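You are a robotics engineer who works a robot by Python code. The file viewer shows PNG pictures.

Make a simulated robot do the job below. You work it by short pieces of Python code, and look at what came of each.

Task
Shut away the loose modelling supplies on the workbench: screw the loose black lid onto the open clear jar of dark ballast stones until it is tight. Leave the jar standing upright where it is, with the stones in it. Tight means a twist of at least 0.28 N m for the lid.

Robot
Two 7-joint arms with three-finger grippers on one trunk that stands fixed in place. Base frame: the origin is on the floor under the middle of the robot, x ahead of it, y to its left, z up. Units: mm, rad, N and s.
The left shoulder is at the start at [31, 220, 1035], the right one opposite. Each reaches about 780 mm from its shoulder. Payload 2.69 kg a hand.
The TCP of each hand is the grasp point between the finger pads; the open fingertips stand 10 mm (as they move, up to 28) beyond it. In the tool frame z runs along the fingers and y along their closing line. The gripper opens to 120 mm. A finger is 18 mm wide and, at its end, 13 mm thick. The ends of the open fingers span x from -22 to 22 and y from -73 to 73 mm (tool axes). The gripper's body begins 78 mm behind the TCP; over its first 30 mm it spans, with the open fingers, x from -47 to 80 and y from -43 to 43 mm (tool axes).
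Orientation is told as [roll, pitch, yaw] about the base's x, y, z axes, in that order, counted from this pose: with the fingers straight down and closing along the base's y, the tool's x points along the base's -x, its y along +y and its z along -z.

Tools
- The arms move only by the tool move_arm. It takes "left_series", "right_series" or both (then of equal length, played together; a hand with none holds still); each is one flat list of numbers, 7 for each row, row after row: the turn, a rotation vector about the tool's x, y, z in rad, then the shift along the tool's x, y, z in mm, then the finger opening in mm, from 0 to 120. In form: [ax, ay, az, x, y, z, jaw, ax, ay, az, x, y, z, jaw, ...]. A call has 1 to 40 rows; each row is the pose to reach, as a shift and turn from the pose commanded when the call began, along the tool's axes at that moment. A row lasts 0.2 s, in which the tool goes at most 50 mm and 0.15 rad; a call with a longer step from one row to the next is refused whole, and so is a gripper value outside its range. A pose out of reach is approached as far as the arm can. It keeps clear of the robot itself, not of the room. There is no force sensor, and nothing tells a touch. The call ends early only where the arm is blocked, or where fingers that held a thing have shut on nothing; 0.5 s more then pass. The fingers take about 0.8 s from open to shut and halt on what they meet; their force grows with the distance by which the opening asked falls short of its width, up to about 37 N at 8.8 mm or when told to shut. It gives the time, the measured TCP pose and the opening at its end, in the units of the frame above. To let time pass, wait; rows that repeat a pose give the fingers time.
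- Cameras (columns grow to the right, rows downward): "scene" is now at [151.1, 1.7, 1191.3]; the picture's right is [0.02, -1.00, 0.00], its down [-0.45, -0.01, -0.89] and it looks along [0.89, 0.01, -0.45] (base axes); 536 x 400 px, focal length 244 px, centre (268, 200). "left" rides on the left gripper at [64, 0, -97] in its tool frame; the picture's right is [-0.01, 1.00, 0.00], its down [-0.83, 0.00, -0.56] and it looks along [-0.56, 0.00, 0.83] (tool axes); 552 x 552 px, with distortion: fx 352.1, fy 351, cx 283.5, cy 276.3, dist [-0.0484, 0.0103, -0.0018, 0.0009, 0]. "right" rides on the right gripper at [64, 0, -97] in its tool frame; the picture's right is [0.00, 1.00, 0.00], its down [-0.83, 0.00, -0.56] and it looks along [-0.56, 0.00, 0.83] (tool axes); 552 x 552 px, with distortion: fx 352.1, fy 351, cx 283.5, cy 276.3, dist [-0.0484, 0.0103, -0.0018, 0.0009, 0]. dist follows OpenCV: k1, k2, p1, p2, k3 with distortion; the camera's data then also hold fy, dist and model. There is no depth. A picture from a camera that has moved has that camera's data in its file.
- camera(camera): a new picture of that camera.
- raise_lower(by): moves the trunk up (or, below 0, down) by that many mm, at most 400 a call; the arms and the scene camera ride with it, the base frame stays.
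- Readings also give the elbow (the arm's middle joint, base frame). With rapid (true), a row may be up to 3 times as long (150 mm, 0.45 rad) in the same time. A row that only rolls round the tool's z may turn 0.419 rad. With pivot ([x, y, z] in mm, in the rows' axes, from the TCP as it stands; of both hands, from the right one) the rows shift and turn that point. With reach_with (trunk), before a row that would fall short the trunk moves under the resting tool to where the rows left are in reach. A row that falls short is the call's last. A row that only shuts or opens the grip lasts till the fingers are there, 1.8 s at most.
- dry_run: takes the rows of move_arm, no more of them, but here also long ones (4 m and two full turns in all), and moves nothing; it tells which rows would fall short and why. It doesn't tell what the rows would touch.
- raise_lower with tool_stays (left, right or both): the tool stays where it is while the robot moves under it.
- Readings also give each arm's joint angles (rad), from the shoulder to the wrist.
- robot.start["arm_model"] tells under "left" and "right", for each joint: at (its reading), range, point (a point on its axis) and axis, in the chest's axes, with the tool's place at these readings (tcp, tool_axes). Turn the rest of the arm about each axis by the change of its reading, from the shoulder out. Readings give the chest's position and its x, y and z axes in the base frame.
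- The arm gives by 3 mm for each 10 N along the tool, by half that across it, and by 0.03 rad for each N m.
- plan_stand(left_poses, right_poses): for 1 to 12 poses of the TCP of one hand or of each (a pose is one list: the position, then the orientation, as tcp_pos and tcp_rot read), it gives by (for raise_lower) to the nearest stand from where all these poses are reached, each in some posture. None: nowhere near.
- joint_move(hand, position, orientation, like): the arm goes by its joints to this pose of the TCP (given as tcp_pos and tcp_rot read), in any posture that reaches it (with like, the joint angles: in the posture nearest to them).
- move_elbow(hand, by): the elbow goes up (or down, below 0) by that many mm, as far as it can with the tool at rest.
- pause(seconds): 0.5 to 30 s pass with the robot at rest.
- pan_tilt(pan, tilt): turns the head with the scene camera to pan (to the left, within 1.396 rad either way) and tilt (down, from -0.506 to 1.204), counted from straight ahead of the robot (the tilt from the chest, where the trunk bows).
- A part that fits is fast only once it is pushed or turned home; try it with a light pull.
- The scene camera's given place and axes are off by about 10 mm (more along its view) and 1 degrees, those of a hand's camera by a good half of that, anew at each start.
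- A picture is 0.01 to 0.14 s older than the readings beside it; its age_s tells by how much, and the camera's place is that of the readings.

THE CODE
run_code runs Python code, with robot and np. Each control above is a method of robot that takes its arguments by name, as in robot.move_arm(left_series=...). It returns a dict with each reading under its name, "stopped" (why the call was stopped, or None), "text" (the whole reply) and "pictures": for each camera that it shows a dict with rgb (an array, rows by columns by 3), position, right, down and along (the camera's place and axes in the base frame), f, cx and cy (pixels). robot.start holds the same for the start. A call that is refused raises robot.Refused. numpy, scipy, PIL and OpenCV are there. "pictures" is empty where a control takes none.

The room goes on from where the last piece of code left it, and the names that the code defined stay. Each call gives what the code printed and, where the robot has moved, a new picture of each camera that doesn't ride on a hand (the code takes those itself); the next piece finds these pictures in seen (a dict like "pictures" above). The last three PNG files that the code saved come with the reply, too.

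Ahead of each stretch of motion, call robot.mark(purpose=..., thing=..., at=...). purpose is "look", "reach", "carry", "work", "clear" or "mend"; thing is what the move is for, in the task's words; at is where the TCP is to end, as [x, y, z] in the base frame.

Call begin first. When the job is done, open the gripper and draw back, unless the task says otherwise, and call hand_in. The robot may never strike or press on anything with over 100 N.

Request:
begin()

```text
The code runs in /workdir/runs/start0.
t: 0.0
left_tcp_pos: [321.3, 124.7, 1143.5]
left_tcp_rot: [0.001, 0.0, 0.003]
left_width: 120.0
left_joint angles: [2.95, 0.464, 1.234, 1.497, -0.648, -1.843, 0.998]
left_elbow: [168.7, 326.2, 1269.7]
right_tcp_pos: [321.8, -121.7, 1177.9]
right_tcp_rot: [0.0, -0.001, -0.002]
right_width: 120.1
right_joint angles: [2.96, 0.4, 1.258, 1.333, -0.635, -1.95, 0.958]
right_elbow: [168.0, -309.3, 1276.4]
trunk travel left (down, up): [-399.0, 39.0]
chest position: [12.4, 0.1, 1041.4]
chest axes: [[0.9535, 0.0, -0.3013], [0.0, 1.0, 0.0], [0.3013, 0.0, 0.9535]]
head pan, tilt: [0.016, 0.468]
at 0 s; pictures: scene
```

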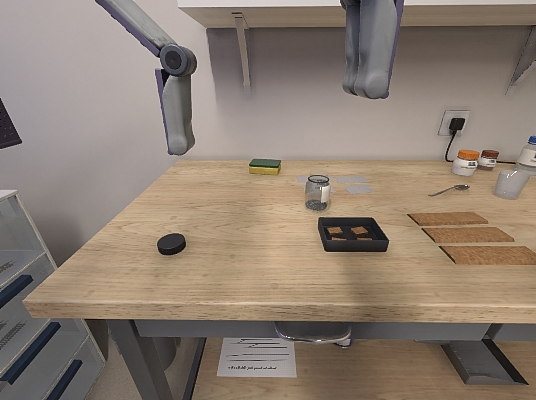

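```python
from PIL import Image
import json
s=robot.start
print({k:v for k,v in s.items() if k not in('pictures','text')})
pics={}
for c in ['scene','left','right']:
    r=robot.camera(camera=c)
    p=r['pictures'][c]; pics[c]=p
    print(c,{k:v for k,v in p.items() if k!='rgb'})
    im=Image.fromarray(p['rgb'])
    im.resize((im.width*2,im.height*2),Image.LANCZOS).save(c+'0.png')
```

```text
{'stopped': None, 't': 0.0, 'left_tcp_pos': [321.3, 124.7, 1143.5], 'left_tcp_rot': [0.001, 0.0, 0.003], 'left_width': 120.0, 'left_joint angles': [2.95, 0.464, 1.234, 1.497, -0.648, -1.843, 0.998], 'left_elbow': [168.7, 326.2, 1269.7], 'right_tcp_pos': [321.8, -121.7, 1177.9], 'right_tcp_rot': [0.0, -0.001, -0.002], 'right_width': 120.1, 'right_joint angles': [2.96, 0.4, 1.258, 1.333, -0.635, -1.95, 0.958], 'right_elbow': [168.0, -309.3, 1276.4], 'trunk travel left (down, up)': [-399.0, 39.0], 'chest position': [12.4, 0.1, 1041.4], 'chest axes': [[0.9535, 0.0, -0.3013], [0.0, 1.0, 0.0], [0.3013, 0.0, 0.9535]], 'head pan, tilt': [0.016, 0.468], 'arm_model': {'left': {'at': [2.94961, 0.46443, 1.2336, 1.49679, -0.64822, -1.84377, 0.9978], 'range': [[-1.15192, 2.96706], [-0.40143, 2.56563], [-2.56563, 2.56563], [0.03491, 2.51327], [-2.86234, 2.86234], [-2.00713, 2.00713], [-3.00197, 3.00197]], 'point': [[20.0, 154.2, 0.0], [20.0, 220.2, 0.0], [34.9, 259.3, 76.7], [81.2, 326.7, 265.5], [121.0, 271.6, 325.3], [197.2, 123.9, 401.3], [213.8, 123.8, 348.9]], 'axis': [[0.0, -1.0, 0.0], [-0.9816, 0.0, 0.1908], [-0.1706, -0.4479, -0.8777], [0.8981, 0.2958, -0.3255], [-0.4169, 0.8084, -0.4157], [-0.8006, -0.5431, -0.2533], [-0.3021, 0.0008, 0.9533]], 'slides': [False, False, False, False, False, False, False], 'tcp': [263.8, 123.7, 191.2], 'tool_axes': [[-0.9533, -0.0012, -0.3021], [-0.0009, 1.0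, -0.0011], [0.3021, -0.0008, -0.9533]]}, 'right': {'at': [2.96008, 0.39968, 1.25821, 1.33326, -0.63547, -1.94918, 0.95836], 'range': [[-1.15192, 2.96706], [-0.40143, 2.56563], [-2.56563, 2.56563], [0.03491, 2.51327], [-2.86234, 2.86234], [-2.00713, 2.00713], [-3.00197, 3.00197]], 'point': [[20.0, -154.2, 0.0], [20.0, -220.2, 0.0], [34.5, -254.2, 79.1], [78.9, -308.7, 272.6], [115.3, -259.9, 339.6], [188.0, -120.9, 433.4], [204.6, -120.9, 381.0]], 'axis': [[0.0, -1.0, 0.0], [0.9836, 0.0, -0.1806], [0.1663, -0.3892, 0.906], [-0.9143, 0.2832, 0.2895], [0.3981, 0.7604, 0.5132], [0.7802, -0.5749, 0.2466], [0.3014, 0.0, -0.9535]], 'slides': [False, False, False, False, False, False, False], 'tcp': [254.4, -120.9, 223.3], 'tool_axes': [[-0.9535, 0.0, -0.3014], [0.0, 1.0, 0.0], [0.3014, 0.0, -0.9535]]}}}
scene {'position': array([ 151.1,    1.7, 1191.3]), 'right': array([ 0.0162, -0.9999,  0.    ]), 'down': array([-0.4508, -0.0073, -0.8926]), 'along': array([ 0.8925,  0.0145, -0.4508]), 'f': 243.7, 'cx': 268.0, 'cy': 200.0, 'age_s': 0.035}
left {'position': array([ 257.2,  122.9, 1240.7]), 'right': array([0.0042, 1.    , 0.001 ]), 'down': array([ 0.8301, -0.0041,  0.5576]), 'along': array([ 0.5576, -0.0015, -0.8301]), 'f': 352.1, 'cx': 283.5, 'cy': 276.3, 'fy': 351.0, 'dist': array([-0.0484,  0.0103, -0.0018,  0.0009,  0.    ]), 'model': 'radial', 'age_s': 0.045}
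right {'position': array([ 257.3, -121.3, 1274.3]), 'right': array([-7.8e-03,  1.0e+00, -7.0e-04]), 'down': array([0.8311, 0.0068, 0.5562]), 'along': array([ 0.5562,  0.0038, -0.8311]), 'f': 352.1, 'cx': 283.5, 'cy': 276.3, 'fy': 351.0, 'dist': array([-0.0484,  0.0103, -0.0018,  0.0009,  0.    ]), 'model': 'radial', 'age_s': 0.046}
at 0 s; pictures: scene0.png, left0.png, right0.png
```

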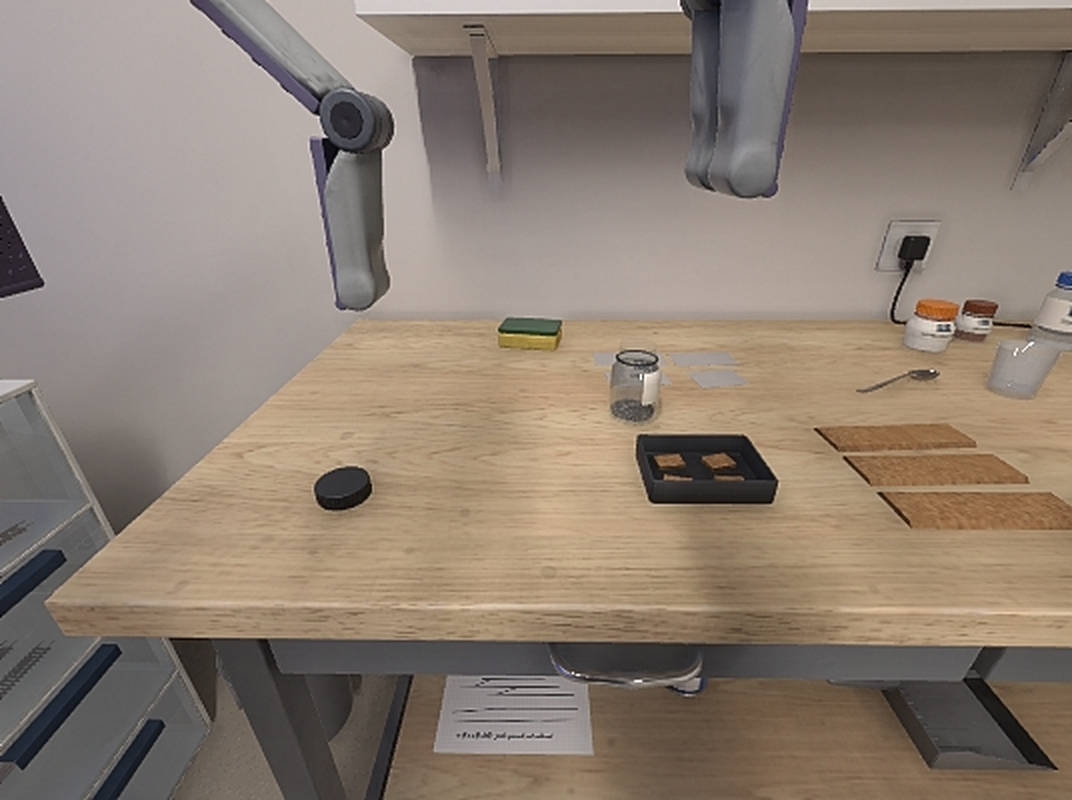

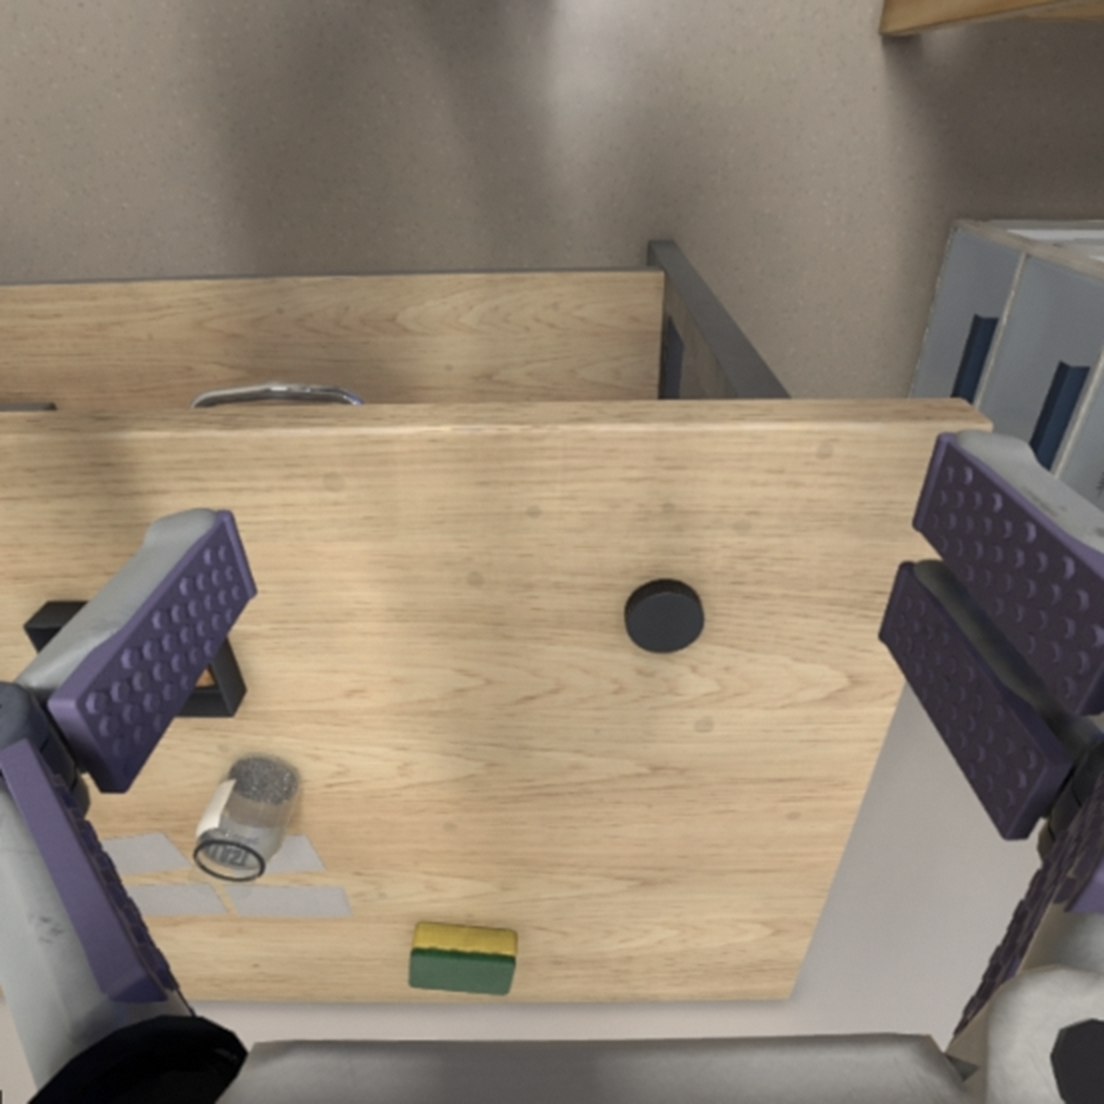

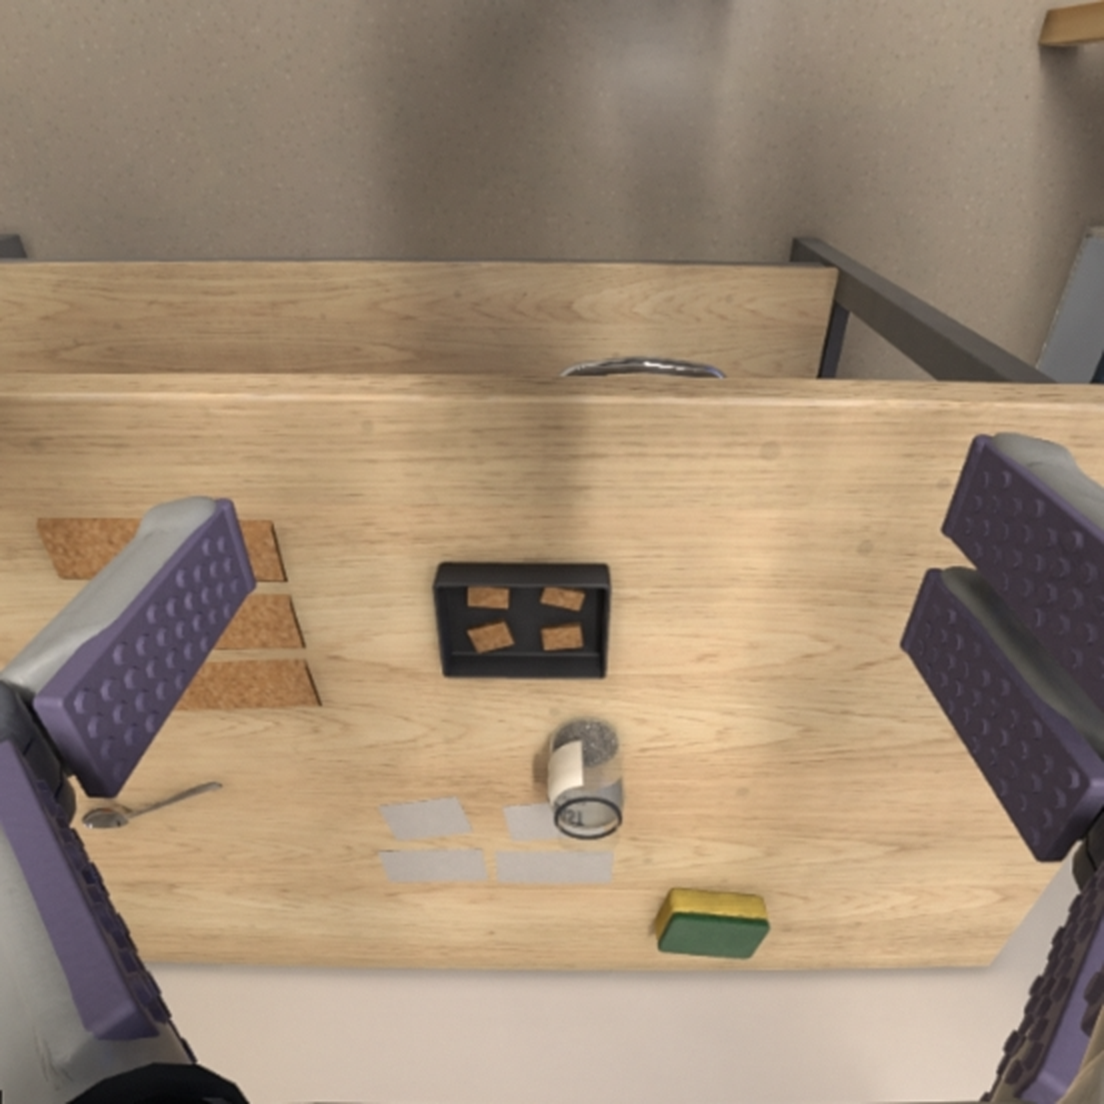

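```python
import cv2
from scipy.spatial.transform import Rotation as Rot
from scipy.optimize import least_squares
def ray(p,u,v):
    fy=p.get('fy',p['f'])
    if 'dist' in p:
        K=np.array([[p['f'],0,p['cx']],[0,fy,p['cy']],[0,0,1]])
        x,y=cv2.undistortPoints(np.array([[[u,v]]],float),K,np.array(p['dist']))[0,0]
    else: x,y=(u-p['cx'])/p['f'],(v-p['cy'])/fy
    d=x*p['right']+y*p['down']+p['along']; return np.array(p['position']),d/np.linalg.norm(d)
def proj(p,X):
    X=np.atleast_2d(X)-p['position']
    x=X@p['right']/(X@p['along']); y=X@p['down']/(X@p['along'])
    if 'dist' in p:
        k1,k2,p1,p2,k3=p['dist']; r2=x*x+y*y; k=1+k1*r2+k2*r2**2+k3*r2**3
        x,y=x*k+2*p1*x*y+p2*(r2+2*x*x), y*k+p1*(r2+2*y*y)+2*p2*x*y
    return np.c_[x*p['f']+p['cx'],y*p.get('fy',p['f'])+p['cy']]
def tri(obs):
    A=np.zeros((3,3));b=np.zeros(3);L=[]
    for p,u,v in obs:
        o,d=ray(p,u,v);M=np.eye(3)-np.outer(d,d);A+=M;b+=M@o;L.append((o,M))
    X=np.linalg.solve(A,b);return X.round(1),[round(float(np.linalg.norm(M@(X-o))),1) for o,M in L]
def onz(p,u,v,z):
    o,d=ray(p,u,v);return (o+d*(z-o[2])/d[2]).round(1)
def crop(p,u,v,h,k):
    im=Image.fromarray(p['rgb']).crop((u-h,v-h,u+h,v+h)).resize((2*h*k,2*h*k),Image.BICUBIC);return im
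def sheet(ims,name,cols=3):
    w=max(i.width for i in ims);h=max(i.height for i in ims)
    S=Image.new('RGB',(w*min(cols,len(ims)),h*((len(ims)+cols-1)//cols)))
    for n,i in enumerate(ims): S.paste(i,(w*(n%cols),h*(n//cols)))
    S.save(name)
S,L,R=pics['scene'],pics['left'],pics['right']
sheet([crop(S,318,192,40,6),crop(L,124,410,40,6),crop(R,292,390,40,6),crop(S,172,244,40,6),crop(L,332,308,40,6)],'z.png')
print('rim',tri([(S,318.5,178.7),(L,115,429.5),(R,294,408.7)]),tri([(L,115,429.5),(R,294,408.7)]))
print('lidtop',tri([(S,171.5,241),(L,332,310.5)]))
print('table corner',tri([(S,23.5,301.5),(L,496,212.5)]))
print('back corner',tri([(S,178,160),(L,395,499),(R,494.5,482.5)]),tri([(L,395,499),(R,494.5,482.5)]))
print('paper corner',tri([(L,175.5,458),(R,305.5,441)]))
print('sponge',tri([(S,265,162.5),(L,231,486),(R,356,467)]))
```

```text
rim (array([ 678.1, -103.9,  977.9]), [4.2, 3.1, 2.0]) (array([ 682.3, -103.5,  973.2]), [0.6, 0.6])
lidtop (array([512. , 180.2, 927. ]), [3.9, 3.9])
table corner (array([395.9, 347.1, 907.2]), [8.7, 8.7])
back corner (array([1061.8,  359.7,  900.2]), [7.2, 2.8, 4.4]) (array([1067.4,  358.6,  896.5]), [0.4, 0.4])
paper corner (array([879.2, -75.4, 904.8]), [1.0, 1.0])
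sponge (array([923.1,  23.3, 934.9]), [4.6, 1.9, 4.5])
at 0 s; pictures: z.png
```

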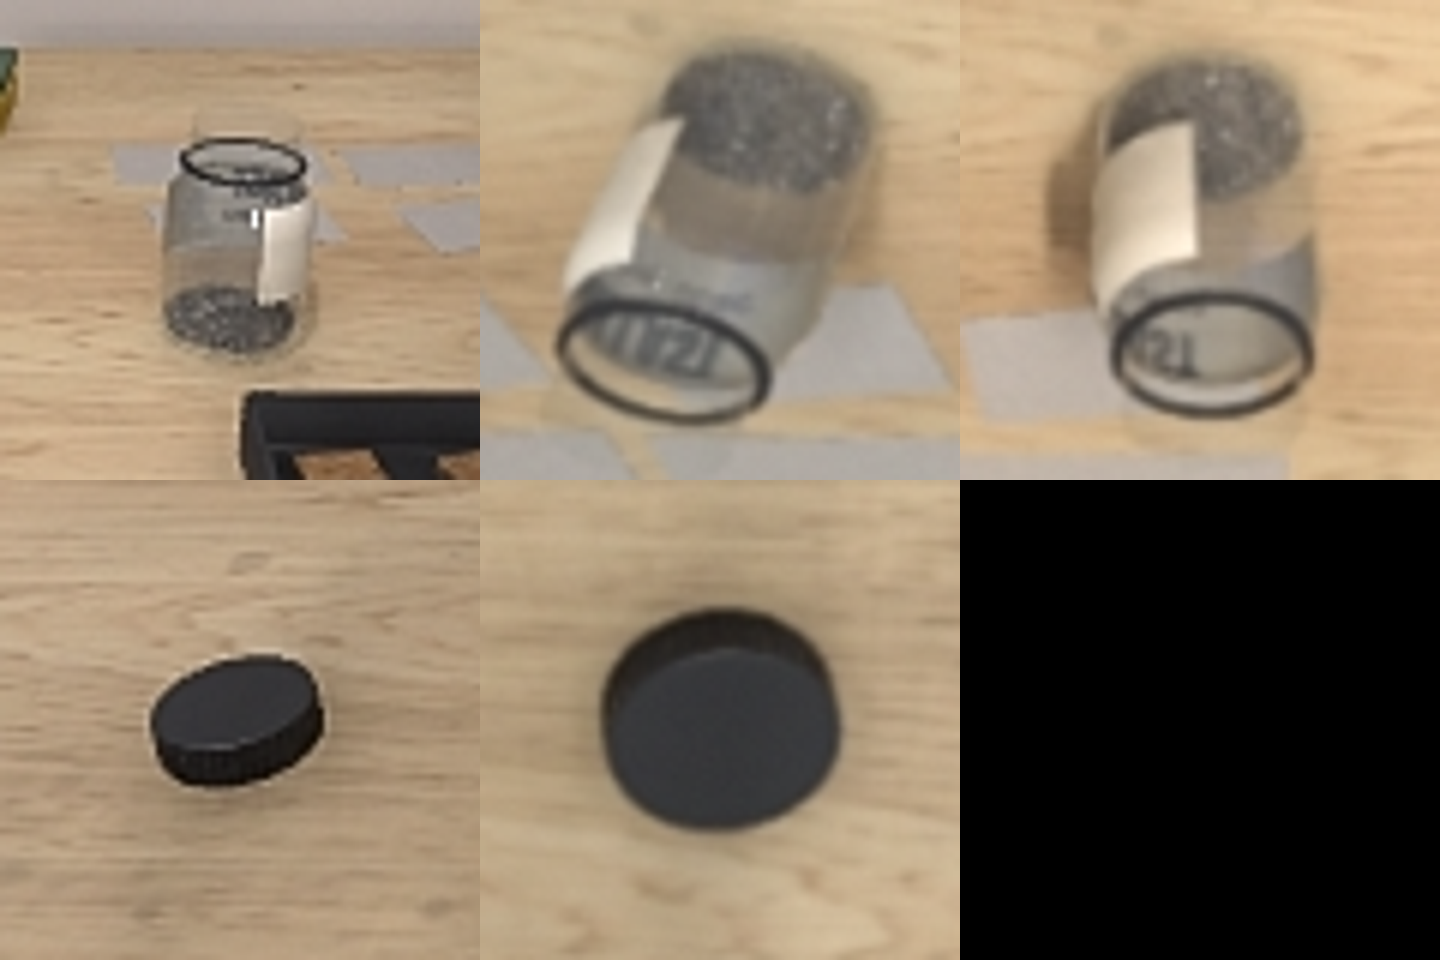

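```python
def ps(**k):
    try:
        r=robot.plan_stand(**k); return r['text']
    except robot.Refused as e: return 'REF '+str(e)
print(ps(left_poses=[[512,180,915,0,0,0]]))
print(ps(left_poses=[[682,-104,990,0,0,0]]))
print(ps(right_poses=[[682,-104,990,0,0,0]]))
print(ps(right_poses=[[512,180,915,0,0,0]]))
print(ps(left_poses=[[682,-104,940,0,-1.3,-0.6]]))
print(ps(right_poses=[[682,-104,940,0,-1.3,0.6]]))
```

```text
by: 0.0
by: None
by: None
by: None
by: -100.0
by: -100.0
at 0 s; pictures: scene
```

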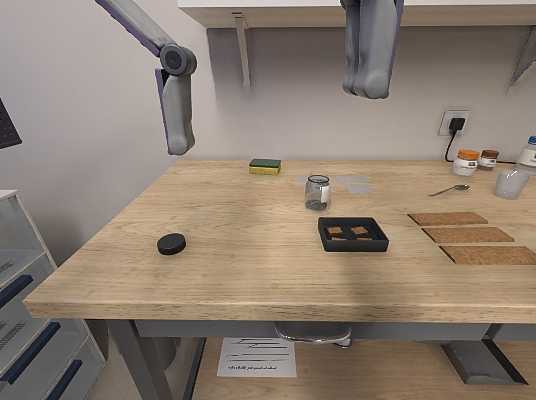

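```python
R0=np.diag([-1.,1,-1])
def rpy2R(rpy): return Rot.from_euler('xyz',rpy).as_matrix()@R0
def R2rpy(R): return Rot.from_matrix(R@R0.T).as_euler('xyz')
for hand,yaw in(('left',-0.46),('right',0.17)):
    for pit in (0.2,0.4,0.5,0.6,0.7,0.8,0.9,1.0,1.2,1.4,1.55):
        print(hand,pit,[ps(**{hand+'_poses':[[682,-104,z,0,-pit,yaw]]}) for z in(990,935)])
for x in (450,480,500,520,550,580,600,630):
    print(x,[ps(left_poses=[[x,y,990,0,0,0]]) for y in(-104,-50,0,50,100)],[ps(right_poses=[[x,y,990,0,0,0]]) for y in(-104,-50,0,50)])
```

```text
left 0.2 ['by: None', 'by: None']
left 0.4 ['by: None', 'by: None']
left 0.5 ['by: None', 'by: None']
left 0.6 ['by: None', 'by: None']
left 0.7 ['by: None', 'by: None']
left 0.8 ['by: None', 'by: None']
left 0.9 ['by: None', 'by: None']
left 1.0 ['by: None', 'by: -100.0']
left 1.2 ['by: -100.0', 'by: -100.0']
left 1.4 ['by: -100.0', 'by: -100.0']
left 1.55 ['by: -100.0', 'by: -100.0']
right 0.2 ['by: None', 'by: None']
right 0.4 ['by: None', 'by: None']
right 0.5 ['by: None', 'by: None']
right 0.6 ['by: None', 'by: None']
right 0.7 ['by: 0.0', 'by: 0.0']
right 0.8 ['by: 0.0', 'by: -100.0']
right 0.9 ['by: 0.0', 'by: -100.0']
right 1.0 ['by: 0.0', 'by: -100.0']
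right 1.2 ['by: -100.0', 'by: -100.0']
right 1.4 ['by: 0.0', 'by: 0.0']
right 1.55 ['by: 0.0', 'by: 0.0']
450 ['by: None', 'by: 0.0', 'by: 0.0', 'by: 0.0', 'by: 0.0'] ['by: 0.0', 'by: 0.0', 'by: 0.0', 'by: 0.0']
480 ['by: None', 'by: None', 'by: 0.0', 'by: 0.0', 'by: 0.0'] ['by: 0.0', 'by: 0.0', 'by: 0.0', 'by: None']
500 ['by: None', 'by: None', 'by: None', 'by: 0.0', 'by: 0.0'] ['by: 0.0', 'by: 0.0', 'by: None', 'by: None']
520 ['by: None', 'by: None', 'by: None', 'by: None', 'by: 0.0'] ['by: 0.0', 'by: None', 'by: None', 'by: None']
550 ['by: None', 'by: None', 'by: None', 'by: None', 'by: None'] ['by: None', 'by: None', 'by: None', 'by: None']
580 ['by: None', 'by: None', 'by: None', 'by: None', 'by: None'] ['by: None', 'by: None', 'by: None', 'by: None']
600 ['by: None', 'by: None', 'by: None', 'by: None', 'by: None'] ['by: None', 'by: None', 'by: None', 'by: None']
630 ['by: None', 'by: None', 'by: None', 'by: None', 'by: None'] ['by: None', 'by: None', 'by: None', 'by: None']
at 0 s; pictures: scene
```

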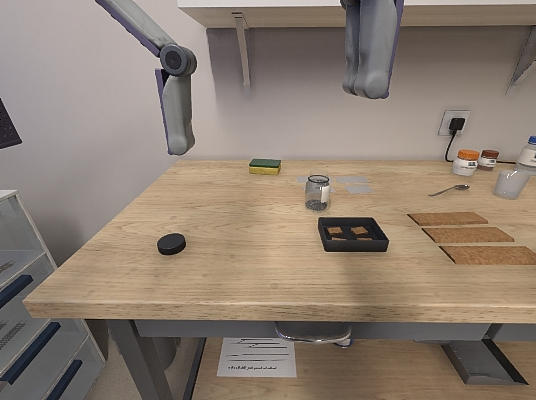

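```python
def gridcrop(p,u0,v0,u1,v1,k,step=10,gain=None):
    a=p['rgb'][v0:v1,u0:u1]
    if gain: a=np.clip(255*(a/255.)**gain,0,255).astype(np.uint8)
    a=cv2.resize(a,None,fx=k,fy=k,interpolation=cv2.INTER_CUBIC).copy()
    for u in range((u0//step+1)*step,u1,step):
        x=int((u-u0+.5)*k);cv2.line(a,(x,0),(x,8),(255,0,0),1);cv2.putText(a,str(u),(x-12,20),0,0.4,(255,0,0),1)
        for v in range((v0//step+1)*step,v1,step): cv2.circle(a,(x,int((v-v0+.5)*k)),1,(255,0,0),-1)
    for v in range((v0//step+1)*step,v1,step):
        y=int((v-v0+.5)*k);cv2.line(a,(0,y),(8,y),(255,0,0),1);cv2.putText(a,str(v),(10,y+4),0,0.4,(255,0,0),1)
    return Image.fromarray(a)
gridcrop(R,205,270,335,440,7).save('a.png')
gridcrop(S,290,160,400,260,9).save('b.png')
gridcrop(L,60,310,180,460,7).save('c.png')
```

```text
at 0 s; pictures: a.png, b.png, c.png
```

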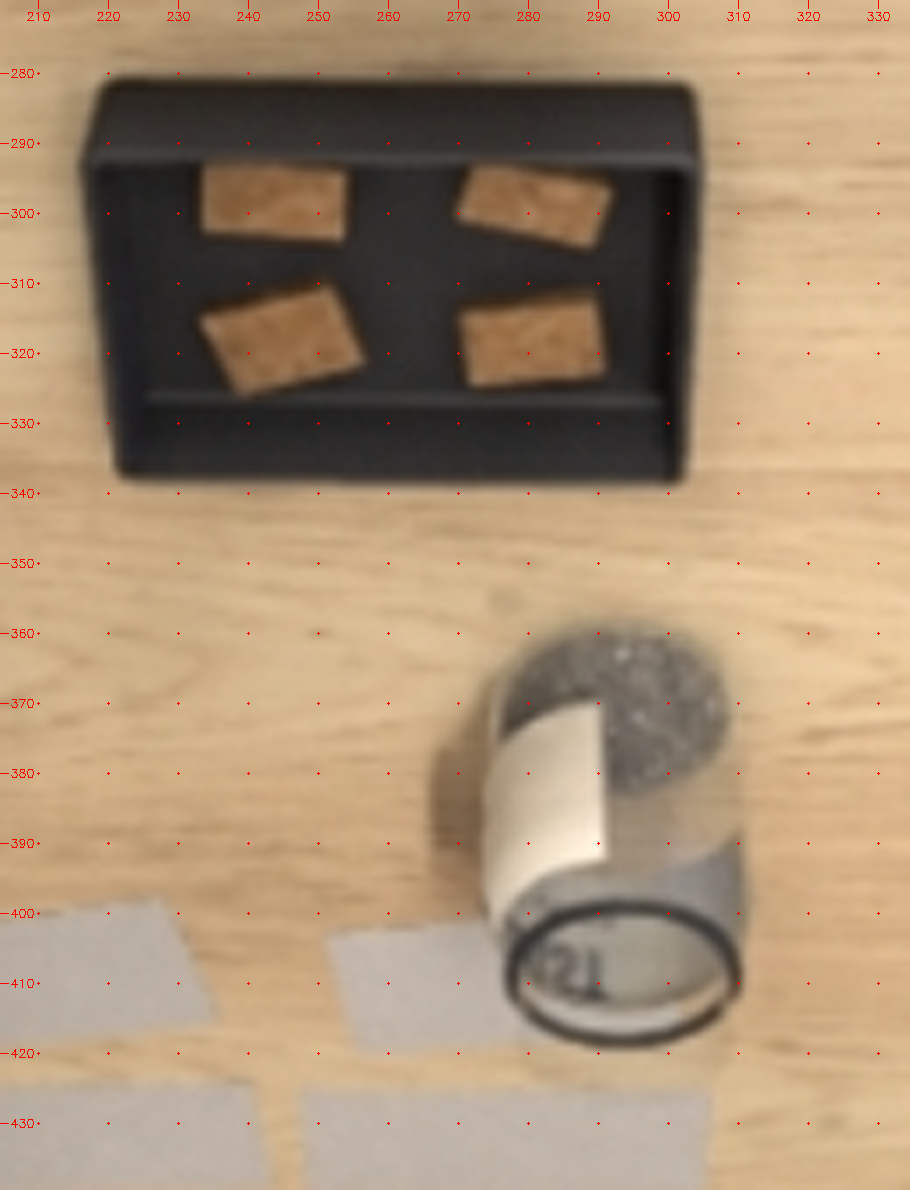

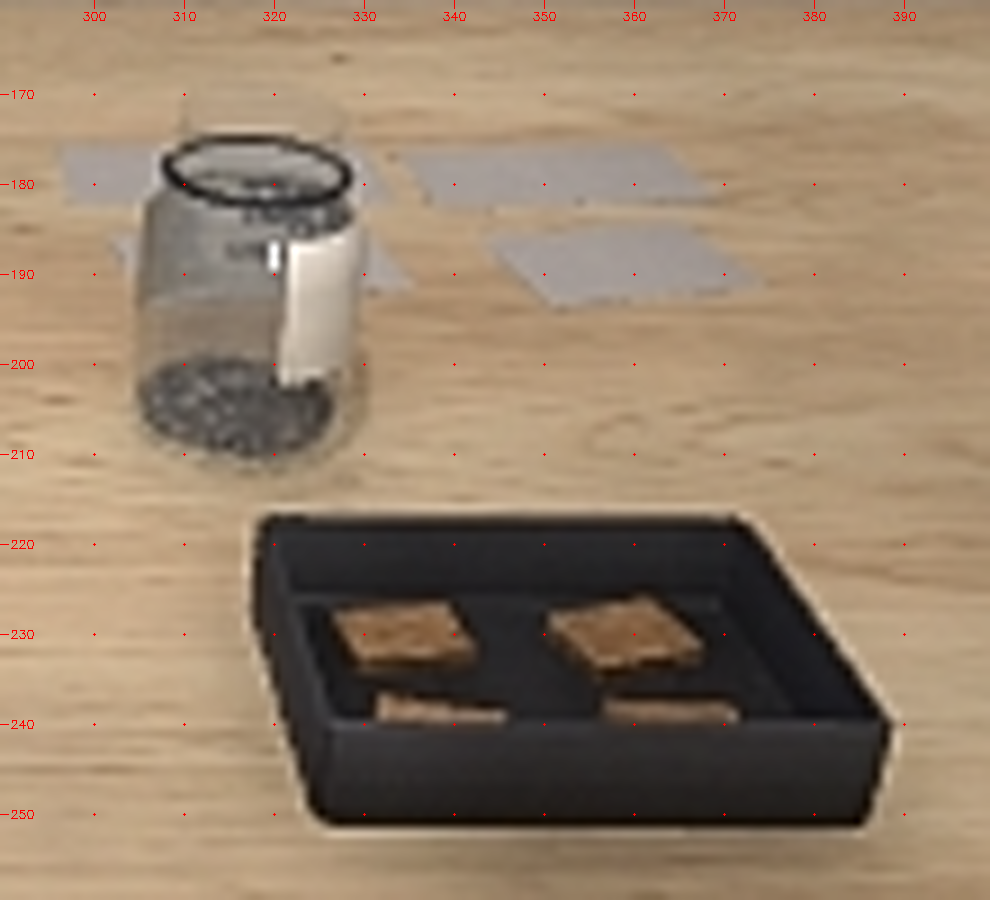

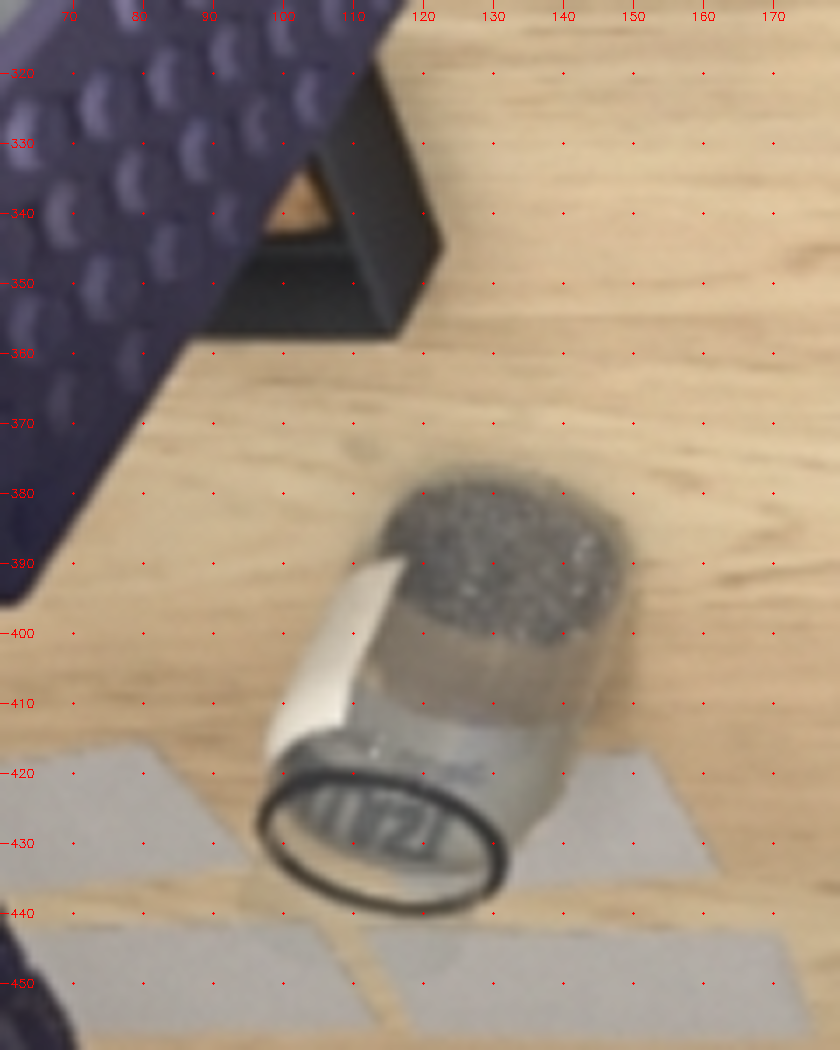

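```python
for c in pics: pics[c]['cam']=c
CORR={c:np.zeros(6) for c in pics}
def cor(p,C=None):
    c=(C or CORR)[p['cam']]
    M=np.c_[p['right'],p['down'],p['along']]
    U,_,Vt=np.linalg.svd(M);M=U@Vt
    M2=M@Rot.from_rotvec(c[3:]).as_matrix()
    q=dict(p);q['position']=p['position']+M@c[:3];q['right'],q['down'],q['along']=M2.T
    return q
X0,X1,Y0,Y1=400,1050,-500,350
def ortho(p,z,res=1.0):
    xs=np.arange(X0,X1,res);ys=np.arange(Y0,Y1,res)
    G=np.stack(np.meshgrid(xs,ys,indexing='ij'),-1).reshape(-1,2);G=np.c_[G,np.full(len(G),z)]
    uv=proj(p,G);d=(G-p['position']);dep=d@p['along']
    uv[dep<0.5*np.linalg.norm(d,axis=1)]=-10
    uv=uv.reshape(len(xs),len(ys),2).astype(np.float32)
    return cv2.remap(p['rgb'],uv[...,0],uv[...,1],cv2.INTER_CUBIC)
def woodmask(o):
    o=o.astype(float);return (o[...,0]>110)&(o[...,0]-o[...,2]>25)&(o[...,0]-o[...,1]<45)
def match(pa,pb,z,h=20,sr=14,th=0.7,step=25):
    qa,qb=cor(pa),cor(pb);A,B=ortho(qa,z),ortho(qb,z);ma,mb=woodmask(A),woodmask(B)
    def hp(o):
        g=cv2.cvtColor(o,cv2.COLOR_RGB2GRAY).astype(np.float32);return cv2.GaussianBlur(g,(0,0),1.0)-cv2.GaussianBlur(g,(0,0),5)
    a,b=hp(A),hp(B);out=[]
    for i in range(h+sr,a.shape[0]-h-sr,step):
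        for j in range(h+sr,a.shape[1]-h-sr,step):
            if ma[i-h-4:i+h+5,j-h-4:j+h+5].mean()<0.995: continue
            r=cv2.matchTemplate(b[i-h-sr:i+h+sr+1,j-h-sr:j+h+sr+1],a[i-h:i+h+1,j-h:j+h+1],cv2.TM_CCOEFF_NORMED)
            k,l=np.unravel_index(r.argmax(),r.shape)
            if r[k,l]<th or min(k,l)==0 or max(k,l)==2*sr: continue
            i2,j2=i+k-sr,j+l-sr
            if mb[max(0,i2-h-4):i2+h+5,max(0,j2-h-4):j2+h+5].mean()<0.995: continue
            dk=.5*(r[k-1,l]-r[k+1,l])/(r[k-1,l]-2*r[k,l]+r[k+1,l]);dl=.5*(r[k,l-1]-r[k,l+1])/(r[k,l-1]-2*r[k,l]+r[k,l+1])
            out.append((pa,proj(qa,[X0+i,Y0+j,z])[0],pb,proj(qb,[X0+i2+dk,Y0+j2+dl,z])[0]))
    return out
def norm_xy(p,uv):
    uv=np.array(uv,float).reshape(-1,2)
    if 'dist' in p:
        K=np.array([[p['f'],0,p['cx']],[0,p['fy'],p['cy']],[0,0,1]])
        return cv2.undistortPoints(uv.reshape(-1,1,2),K,np.array(p['dist'])).reshape(-1,2)
    return (uv-[p['cx'],p['cy']])/p['f']
def hit(q,xy,z):
    d=xy[:,:1]*q['right']+xy[:,1:]*q['down']+q['along'];return q['position']+d*((z-q['position'][2])/d[:,2])[:,None]
def bundle(groups,pts=[],z0=902):
    G=[(g[0][0],norm_xy(g[0][0],[m[1] for m in g]),g[0][2],norm_xy(g[0][2],[m[3] for m in g])) for g in groups if len(g)>2]
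    def unpack(x): return {c:x[1+6*i:7+6*i] for i,c in enumerate(['scene','left','right'])}
    P0=[tri([(cor(p),u,v) for p,u,v in o])[0] for o in pts]
    def f(x):
        C=unpack(x);r=[]
        for pa,a,pb,b in G:
            w=(0.5 if 'scene' in(pa['cam'],pb['cam']) else 1)*min(1,np.sqrt(40/len(a)))
            r.append(w*(hit(cor(pa,C),a,x[0])-hit(cor(pb,C),b,x[0]))[:,:2].ravel()/0.7)
        for n,o in enumerate(pts):
            for p,u,v in o: r.append((proj(cor(p,C),x[19+3*n:22+3*n])[0]-[u,v])/0.5)
        r=np.concatenate(r);r=np.sign(r)*np.sqrt(2*(np.sqrt(1+r*r)-1))
        return np.r_[r,C['scene']/[6,6,10,.012,.012,.012],C['left']/[3.5,3.5,5,.007,.007,.007],C['right']/[3.5,3.5,5,.007,.007,.007]]
    x0=np.r_[z0,CORR['scene'],CORR['left'],CORR['right'],np.ravel(P0)]
    s=least_squares(f,x0,x_scale='jac');cov=np.linalg.pinv(s.jac.T@s.jac)
    return s.x[0],unpack(s.x),s.x[19:].reshape(-1,3),np.sqrt(np.diag(cov)),np.sqrt(np.mean(s.fun**2))
np.set_printoptions(precision=3,suppress=True,linewidth=150)
ZT=902
pts=[[(S,318.2,178.5),(L,114.2,429.8),(R,293.6,408.7)],[(S,317.8,216.6),(L,116.5,358.2),(R,302.6,339)]]
for it in range(2):
    groups=[match(L,R,ZT),match(S,L,ZT,th=.55),match(S,R,ZT,th=.55)]
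    ZT,CORR,P,sd,rms=bundle(groups,pts,ZT);print([len(g) for g in groups],ZT,CORR,P,sd,rms)
s_,l_,r_=cor(S),cor(L),cor(R)
print('tray',[tri(o) for o in ([(s_,372,216.8),(r_,221,338.3)],[(s_,388.8,239.7),(r_,216,292.5)],[(s_,325.5,240),(r_,305.3,293)],[(s_,324.5,251.5),(r_,304,281.6)])])
print('stones',tri([(s_,315.8,204.7),(l_,131,389.8),(r_,292.5,371.3)]))
print('lid',tri([(s_,171,240.7),(l_,332,310.5)]))
```

```text
[243, 203, 194] 917.4291648736257 {'scene': array([ 1.289, -1.74 , 20.501, -0.005,  0.001,  0.003]), 'left': array([-2.83 , -1.008, -4.884,  0.008, -0.002,  0.006]), 'right': array([ 3.223, -0.709,  1.035,  0.004,  0.004, -0.004])} [[657.085 -99.325 986.243]
 [572.981 -89.102 942.042]] [6.961 2.412 3.065 3.292 0.002 0.004 0.002 3.25  2.385 3.346 0.003 0.003 0.004 3.252 2.425 3.367 0.004 0.003 0.004 8.942 3.627 5.852 7.338 3.337
 6.612] 0.2938870520486452
[220, 296, 296] 917.4339878382627 {'scene': array([ 1.602, -1.925, 20.488, -0.006,  0.   ,  0.003]), 'left': array([-2.858, -1.037, -4.769,  0.008, -0.002,  0.006]), 'right': array([ 3.357, -0.735,  0.984,  0.004,  0.004, -0.004])} [[657.169 -99.259 986.173]
 [573.044 -89.017 941.974]] [6.949 2.369 3.041 3.273 0.002 0.004 0.002 3.246 2.382 3.348 0.003 0.003 0.004 3.248 2.422 3.374 0.003 0.003 0.004 8.867 3.622 5.845 7.276 3.333
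 6.601] 0.2439141675040993
tray [(array([ 576.1, -193.9,  939.9]), [0.6, 0.6]), (array([ 500.8, -193.3,  941.8]), [0.1, 0.1]), (array([500.6, -89.2, 940.7]), [0.2, 0.2]), (array([500.4, -89.7, 917.1]), [0.4, 0.4])]
stones (array([656.4, -99.4, 923.2]), [0.2, 0.2, 0.2])
lid (array([509.2, 173.5, 930.2]), [0.4, 0.4])
at 0 s; pictures: none, as the robot has not moved
```

```python
AM=robot.start['arm_model']
ST=dict(robot.start)
def fk(hand,q,st=None):
    st=st or ST; m=AM[hand]; Rm=np.eye(3);t=np.zeros(3);pts=[];axs=[]
    for i in range(7):
        p=np.array(m['point'][i]);a=np.array(m['axis'][i]);a=a/np.linalg.norm(a)
        pts.append(Rm@p+t);axs.append(Rm@a)
        Ri=Rot.from_rotvec(a*(q[i]-m['at'][i])).as_matrix();t=t+Rm@(p-Ri@p);Rm=Rm@Ri
    Cx=np.array(st['chest axes']).T;c=np.array(st['chest position'])
    return Cx@(Rm@np.array(m['tcp'])+t)+c,Cx@Rm@np.array(m['tool_axes']).T,np.array(pts)@Cx.T+c,np.array(axs)@Cx.T
def ik(hand,q,p,Rt,n=60):
    q=np.array(q,float);rg=np.array(AM[hand]['range'])
    for _ in range(n):
        P,Rm,pts,ax=fk(hand,q);e=np.r_[(p-P)/200,Rot.from_matrix(Rt@Rm.T).as_rotvec()]
        if np.linalg.norm(e)<1e-3: break
        J=np.r_[np.cross(ax,P-pts).T/200,ax.T]
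        for k in range(3):
            dq=J.T@np.linalg.solve(J@J.T+1e-3*np.eye(6),e)
            bad=((q+dq>rg[:,1])|(q+dq<rg[:,0]))
            if not bad.any(): break
            J[:,bad]=0
        q=np.clip(q+dq*min(1,.2/max(1e-9,np.abs(dq).max())),rg[:,0],rg[:,1])
    return q,np.linalg.norm(e)
def pose(h,st=None):
    st=st or ST;return np.array(st[h+'_tcp_pos'],float),rpy2R(st[h+'_tcp_rot'])
CMD={h:pose(h) for h in('left','right')}
def Rz(a): return Rot.from_euler('z',a).as_matrix()
def Ry(a): return Rot.from_euler('y',a).as_matrix()
def down(yaw): return Rz(yaw)@R0
def side(yaw,e,roll=np.pi): return Rz(yaw)@Ry(-(np.pi/2-e))@R0@Rz(roll)
def rows(h,path,base=None):
    p0,Rb=base or CMD[h];out=[]
    for p,Rm,w in path: out+=list(Rot.from_matrix(Rb.T@Rm).as_rotvec())+list(Rb.T@(np.array(p)-p0))+[w]
    return [float(v) for v in out]
def ease(n): 
    t=np.arange(1,n+1)/n;return t*t*(3-2*t)
def bez(P,t):
    P=[np.array(p,float) for p in P]
    while len(P)>1: P=[a+(b-a)*t for a,b in zip(P,P[1:])]
    return P[0]
def sim(h,path,q=None,every=3):
    q=ST[h+'_joint angles'] if q is None else q
    for i,(p,Rm,w) in enumerate(path):
        q,e=ik(h,q,p,Rm)
        if i%every==every-1 or i==len(path)-1: print(i,np.round(p),q.round(2),round(e,3),'elbow',fk(h,q)[2][3].round())
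    return q
def steps(h,path):
    P=[CMD[h]]+[(p,Rm) for p,Rm,w in path]
    return max(np.linalg.norm(b[0]-a[0]) for a,b in zip(P,P[1:])),max(Rot.from_matrix(a[1].T@b[1]).magnitude() for a,b in zip(P,P[1:]))
print(fk('left',ST['left_joint angles'])[:2])
pl=[(bez([CMD['left'][0],[480,173,1100],[509,173,950]],t),down(1.2*t),90) for t in ease(14)]
q=sim('left',pl);print(robot.dry_run(left_series=rows('left',pl))['text'])
pl2=[(bez([[509,173,950],[509,173,1040],[470,50,1045]],t),down(1.2),90) for t in ease(8)]
q=sim('left',pl2,q)
for sg in(1,-1):
    pr=[(bez([CMD['right'][0],[480,-100,1150],[590,-60,1020]],t),side(-0.52*t,np.pi/2+(0.26-np.pi/2)*t,sg*np.pi*t),90) for t in ease(24)]
    pr+=[(bez([[590,-60,1020],[655,-98,955]],t),side(-.52,.26),90) for t in ease(3)]
    pr+=[(bez([[655,-98,955],[600,30,1000],[465,45,955]],t),side(-.52+1.2*t,.26),90) for t in ease(9)]
    print(sg);sim('right',pr);print(robot.dry_run(right_series=rows('right',pr))['text'])
```

```text
(array([ 321.45,  123.46, 1144.33]), array([[-1.   , -0.001,  0.002],
       [-0.001,  1.   , -0.001],
       [-0.002, -0.001, -1.   ]]))
2 [ 357.  135. 1132.] [ 2.9   0.45  1.17  1.42 -0.7  -1.82  1.04] 0.0 elbow [ 183.  323. 1264.]
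5 [ 426.  155. 1093.] [ 2.78  0.39  1.04  1.25 -0.77 -1.75  1.18] 0.0 elbow [ 214.  309. 1246.]
8 [ 481.  169. 1028.] [ 2.65  0.35  0.92  1.15 -0.8  -1.61  1.43] 0.0 elbow [ 246.  298. 1219.]
11 [505. 173. 966.] [ 2.55  0.33  0.83  1.16 -0.8  -1.46  1.68] 0.0 elbow [ 264.  294. 1196.]
13 [509. 173. 950.] [ 2.53  0.33  0.82  1.17 -0.8  -1.42  1.74] 0.0 elbow [ 268.  294. 1191.]
every row is in reach
2 [505. 161. 998.] [ 2.58  0.27  0.85  1.06 -0.76 -1.54  1.72] 0.0 elbow [ 262.  279. 1205.]
5 [ 481.   85. 1041.] [ 2.63  0.11  0.92  0.98 -0.68 -1.63  1.84] 0.0 elbow [ 256.  230. 1222.]
7 [ 470.   50. 1045.] [ 2.64  0.04  0.95  0.95 -0.65 -1.64  1.9 ] 0.001 elbow [ 254.  208. 1224.]
1
2 [ 335. -120. 1175.] [ 2.96  0.4   1.25  1.34 -0.68 -1.9   1.1 ] 0.0 elbow [ 169. -308. 1278.]
5 [ 370. -114. 1167.] [ 2.96  0.39  1.22  1.38 -0.8  -1.77  1.49] 0.0 elbow [ 170. -306. 1278.]
8 [ 417. -106. 1150.] [ 2.97  0.36  1.16  1.47 -0.97 -1.58  2.11] 0.0 elbow [ 172. -299. 1279.]
11 [ 468.  -95. 1124.] [ 2.97  0.28  1.04  1.58 -1.18 -1.35  2.9 ] 0.0 elbow [ 177. -277. 1283.]
14 [ 516.  -83. 1092.] [ 2.97 -0.23  0.32  1.11 -0.42 -1.06  2.9 ] 0.368 elbow [ 186. -145. 1272.]
17 [ 554.  -72. 1058.] [ 2.97 -0.23  0.14  1.8   0.27  0.31  2.9 ] 0.588 elbow [ 187. -150. 1273.]
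20 [ 580.  -63. 1031.] [ 2.83 -0.39  0.48  1.49  1.58  1.01  2.  ] 0.0 elbow [ 205.  -96. 1236.]
23 [ 590.  -60. 1020.] [ 2.74 -0.4   0.49  1.43  1.49  1.11  2.18] 0.0 elbow [ 222.  -94. 1218.]
26 [655. -98. 955.] [ 2.44 -0.37  0.31  1.2   1.36  1.01  2.2 ] 0.0 elbow [ 273. -106. 1156.]
29 [621. -39. 972.] [ 2.67 -0.39  0.37  1.53  1.08  0.83  2.46] 0.0 elbow [ 237. -100. 1205.]
32 [530.  30. 972.] [ 2.81 -0.17  0.52  2.02  0.25  0.87  2.84] 0.0 elbow [ 220. -157. 1250.]
35 [465.  45. 955.] [ 2.77 -0.01  0.53  2.22 -0.18  0.94  2.88] 0.0 elbow [ 233. -204. 1247.]
right hand would fall short: row 13, 14, 15, 16, 17, 18, 19, 20, 21, 22, 23, 24, 25, 26, 27, 28, 29, 30, 31, 32 (row 13: joint 1, 7 at its end (1 is at the shoulder); short by 10.0 mm and 0.14 rad; another posture of the arm reaches the last pose; with reach_with the robot looks for a place from which the rows are in reach)
-1
2 [ 335. -120. 1175.] [ 2.94  0.4   1.28  1.34 -0.7  -1.92  0.84] 0.001 elbow [ 173. -310. 1275.]
5 [ 370. -114. 1167.] [ 2.9   0.41  1.33  1.38 -0.87 -1.83  0.56] 0.0 elbow [ 183. -310. 1269.]
8 [ 417. -106. 1150.] [ 2.84  0.4   1.36  1.47 -1.11 -1.69  0.19] 0.0 elbow [ 197. -308. 1260.]
11 [ 468.  -95. 1124.] [ 2.77  0.36  1.32  1.58 -1.39 -1.56 -0.18] 0.0 elbow [ 213. -296. 1252.]
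14 [ 516.  -83. 1092.] [ 2.71  0.24  1.19  1.63 -1.67 -1.46 -0.5 ] 0.0 elbow [ 233. -265. 1243.]
17 [ 554.  -72. 1058.] [ 2.65  0.07  1.03  1.59 -1.88 -1.43 -0.76] 0.0 elbow [ 251. -217. 1229.]
20 [ 580.  -63. 1031.] [ 2.57 -0.08  0.89  1.49 -1.98 -1.43 -0.97] 0.0 elbow [ 264. -174. 1206.]
23 [ 590.  -60. 1020.] [ 2.53 -0.15  0.84  1.43 -2.01 -1.44 -1.05] 0.0 elbow [ 269. -156. 1194.]
26 [655. -98. 955.] [ 2.31 -0.14  0.7   1.2  -2.13 -1.28 -1.06] 0.0 elbow [ 300. -162. 1135.]
29 [621. -39. 972.] [ 2.47 -0.08  0.74  1.53 -2.3  -1.16 -0.95] 0.0 elbow [ 283. -178. 1179.]
32 [530.  30. 972.] [ 2.6   0.11  0.77  2.02 -2.82 -0.98 -0.76] 0.0 elbow [ 264. -234. 1213.]
35 [465.  45. 955.] [ 1.29  0.47  2.09  2.22 -2.84 -1.11 -2.29] 0.0 elbow [ 264. -331.  897.]
right hand would fall short: row 32, 34, 35, 36 (row 32: the arm would meet the robot's body; short by 33.0 mm and 5.061 rad; another posture of the arm reaches the last pose; with reach_with the robot looks for a place from which the rows are in reach)
at 0 s; pictures: scene
```

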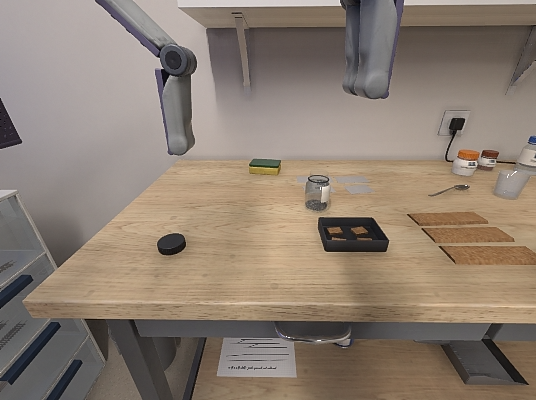

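```python
rng=np.random.default_rng(0)
def postures(h,p,Rm,n=250):
    rg=np.array(AM[h]['range']);out=[]
    for _ in range(n):
        q,e=ik(h,rng.uniform(rg[:,0],rg[:,1]),np.array(p,float),Rm,n=50)
        if e<2e-3: out.append((q,fk(h,q)[2][3]))
    out.sort(key=lambda o:(o[0][5]>0,o[1][2]));res=[]
    for q,e in out:
        if not any(np.abs(q-r[0]).max()<0.35 for r in res): res.append((q,e))
    for q,e in res: print('  ',q.round(2),e.round())
    return res
print('grasp');_=postures('right',[655,-98,955],side(-.52,.26),120)
print('hold .68');_=postures('right',[465,45,955],side(.68,.26),120)
print('hold .2');_=postures('right',[465,10,955],side(.2,.26),120)
```

```text
grasp
   [ 1.33 -0.15  2.46  1.2   2.49 -1.48 -2.11] [ 287. -160.  906.]
   [ 2.07  0.04  1.16  1.2  -2.55 -1.51 -1.28] [ 320. -206. 1080.]
   [ 2.38 -0.24  0.52  1.19 -1.97 -1.16 -0.99] [ 288. -137. 1149.]
   [ 1.32 -0.16  2.49  1.2  -0.68  1.47  1.01] [ 284. -156.  903.]
   [ 1.59  0.05  1.97  1.2  -0.17  1.62  1.35] [ 314. -207.  962.]
   [2.03 0.06 1.22 1.2  0.54 1.53 1.82] [ 322. -210. 1072.]
   [ 2.25 -0.08  0.81  1.2   0.9   1.34  2.03] [ 307. -176. 1124.]
hold .68
   [0.9  0.14 2.51 2.22 0.29 1.27 0.3 ] [ 213. -244.  807.]
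   [1.21 0.43 2.17 2.22 0.31 1.13 0.76] [ 257. -320.  879.]
   [1.83 0.59 1.52 2.22 0.22 0.97 1.43] [ 289. -359. 1023.]
   [2.33 0.45 1.   2.23 0.06 0.9  2.03] [ 283. -325. 1142.]
   [ 2.55  0.28  0.77  2.22 -0.05  0.9   2.39] [ 267. -282. 1198.]
hold .2
   [ 0.73 -0.17  2.44  2.25  2.7  -1.48 -2.8 ] [ 168. -152.  786.]
   [ 0.6  -0.33  2.52  2.25 -0.5   1.39  0.15] [ 133. -110.  784.]
   [ 1.12  0.17  2.14  2.25 -0.21  1.67  0.86] [ 253. -246.  847.]
   [ 2.77 -0.13  0.73  2.25  0.56  1.23  2.68] [ 227. -164. 1246.]
at 0 s; pictures: none, as the robot has not moved
```

```python
def timed(fn,vmax=40,wmax=0.135,ramp=2.0):
    ss=np.linspace(0,1,301);P=[fn(s) for s in ss]
    c=np.r_[0,np.cumsum([max(np.linalg.norm(b[0]-a[0])/vmax,Rot.from_matrix(a[1].T@b[1]).magnitude()/wmax,1e-9) for a,b in zip(P,P[1:])])]
    n=int(np.ceil(c[-1]+ramp));t=np.linspace(0,n,n*20+1)
    v=np.minimum(1,np.minimum(t,n-t)/ramp);d=np.r_[0,np.cumsum((v[1:]+v[:-1])/2)];d=d/d[-1]*c[-1]
    return [fn(float(np.interp(x,c,ss))) for x in d[20::20]]
def go(left=None,right=None,**k):
    global ST
    a={}
    if left: a['left_series']=rows('left',left)
    if right: a['right_series']=rows('right',right)
    r=robot.move_arm(**a,**k);ST.update({x:y for x,y in r.items() if x!='pictures'})
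    for h,p in(('left',left),('right',right)):
        if p:
            CMD[h]=(np.array(p[-1][0],float),p[-1][1]);m=pose(h)
            print(h,'err',m[0]-CMD[h][0],Rot.from_matrix(m[1]@CMD[h][1].T).as_rotvec())
    print(r['text']);return r
ALL={'S0':S,'L0':L,'R0':R}
for k_,h in(('L0','left'),('R0','right')): ALL[k_]['tcp']=pose(h)
def snap(c,name):
    r=robot.camera(camera=c);p=r['pictures'][c];p['cam']=c;p['st']=dict(ST)
    if c!='scene': p['tcp']=pose(c)
    ALL[name]=p;im=Image.fromarray(p['rgb']);im.resize((im.width*2,im.height*2),Image.LANCZOS).save(name+'.png');return p
p0=CMD['left'][0]
pl=timed(lambda s:(bez([p0,[490,172,1110],[510,176,1005]],s),down(2.2*s),120-40*s))
print(len(pl),steps('left',pl))
d=robot.dry_run(left_series=rows('left',pl))['text'];print(d)
ext=[pl[7],pl[-1],([510,176,940],down(2.2),60),([500,140,1040],down(2.2),60),([465,45,1045],down(2.2),60)]+[([465,45,1012],down(2.2-0.58*i),60) for i in range(11)]
print(robot.dry_run(left_series=rows('left',ext))['text'])
if 'every row' in d:
    robot.mark(purpose='reach',thing='black lid',at=[510,176,1005])
    go(left=pl);L1=snap('left','L1')
```

```text
19 (np.float64(19.57335772877463), 0.12941176470588314)
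every row is in reach
every row is in reach
left err [ 0.5 -1.4  0.6] [-0.003  0.     0.002]
t: 4.2
left_tcp_pos: [510.5, 174.6, 1005.6]
left_tcp_rot: [0.002, 0.002, 2.202]
left_width: 79.7
left_joint angles: [2.639, 0.213, 0.642, 1.016, -0.581, -1.51, 2.599]
left_elbow: [255.4, 266.2, 1215.9]
right_tcp_pos: [322.0, -121.7, 1177.8]
right_tcp_rot: [0.0, -0.001, -0.002]
right_width: 120.1
right_joint angles: [2.958, 0.4, 1.258, 1.335, -0.635, -1.948, 0.958]
right_elbow: [171.0, -308.5, 1277.4]
left joints allow a turn about the tool's z of: [5.76, -1.047]
trunk travel left (down, up): [-399.0, 39.0]
chest position: [12.4, 0.1, 1041.7]
chest axes: [[0.9538, 0.0, -0.3005], [0.0, 1.0, 0.0], [0.3005, 0.0, 0.9538]]
head pan, tilt: [0.016, 0.468]
at 4 s; pictures: scene, L1.png
```

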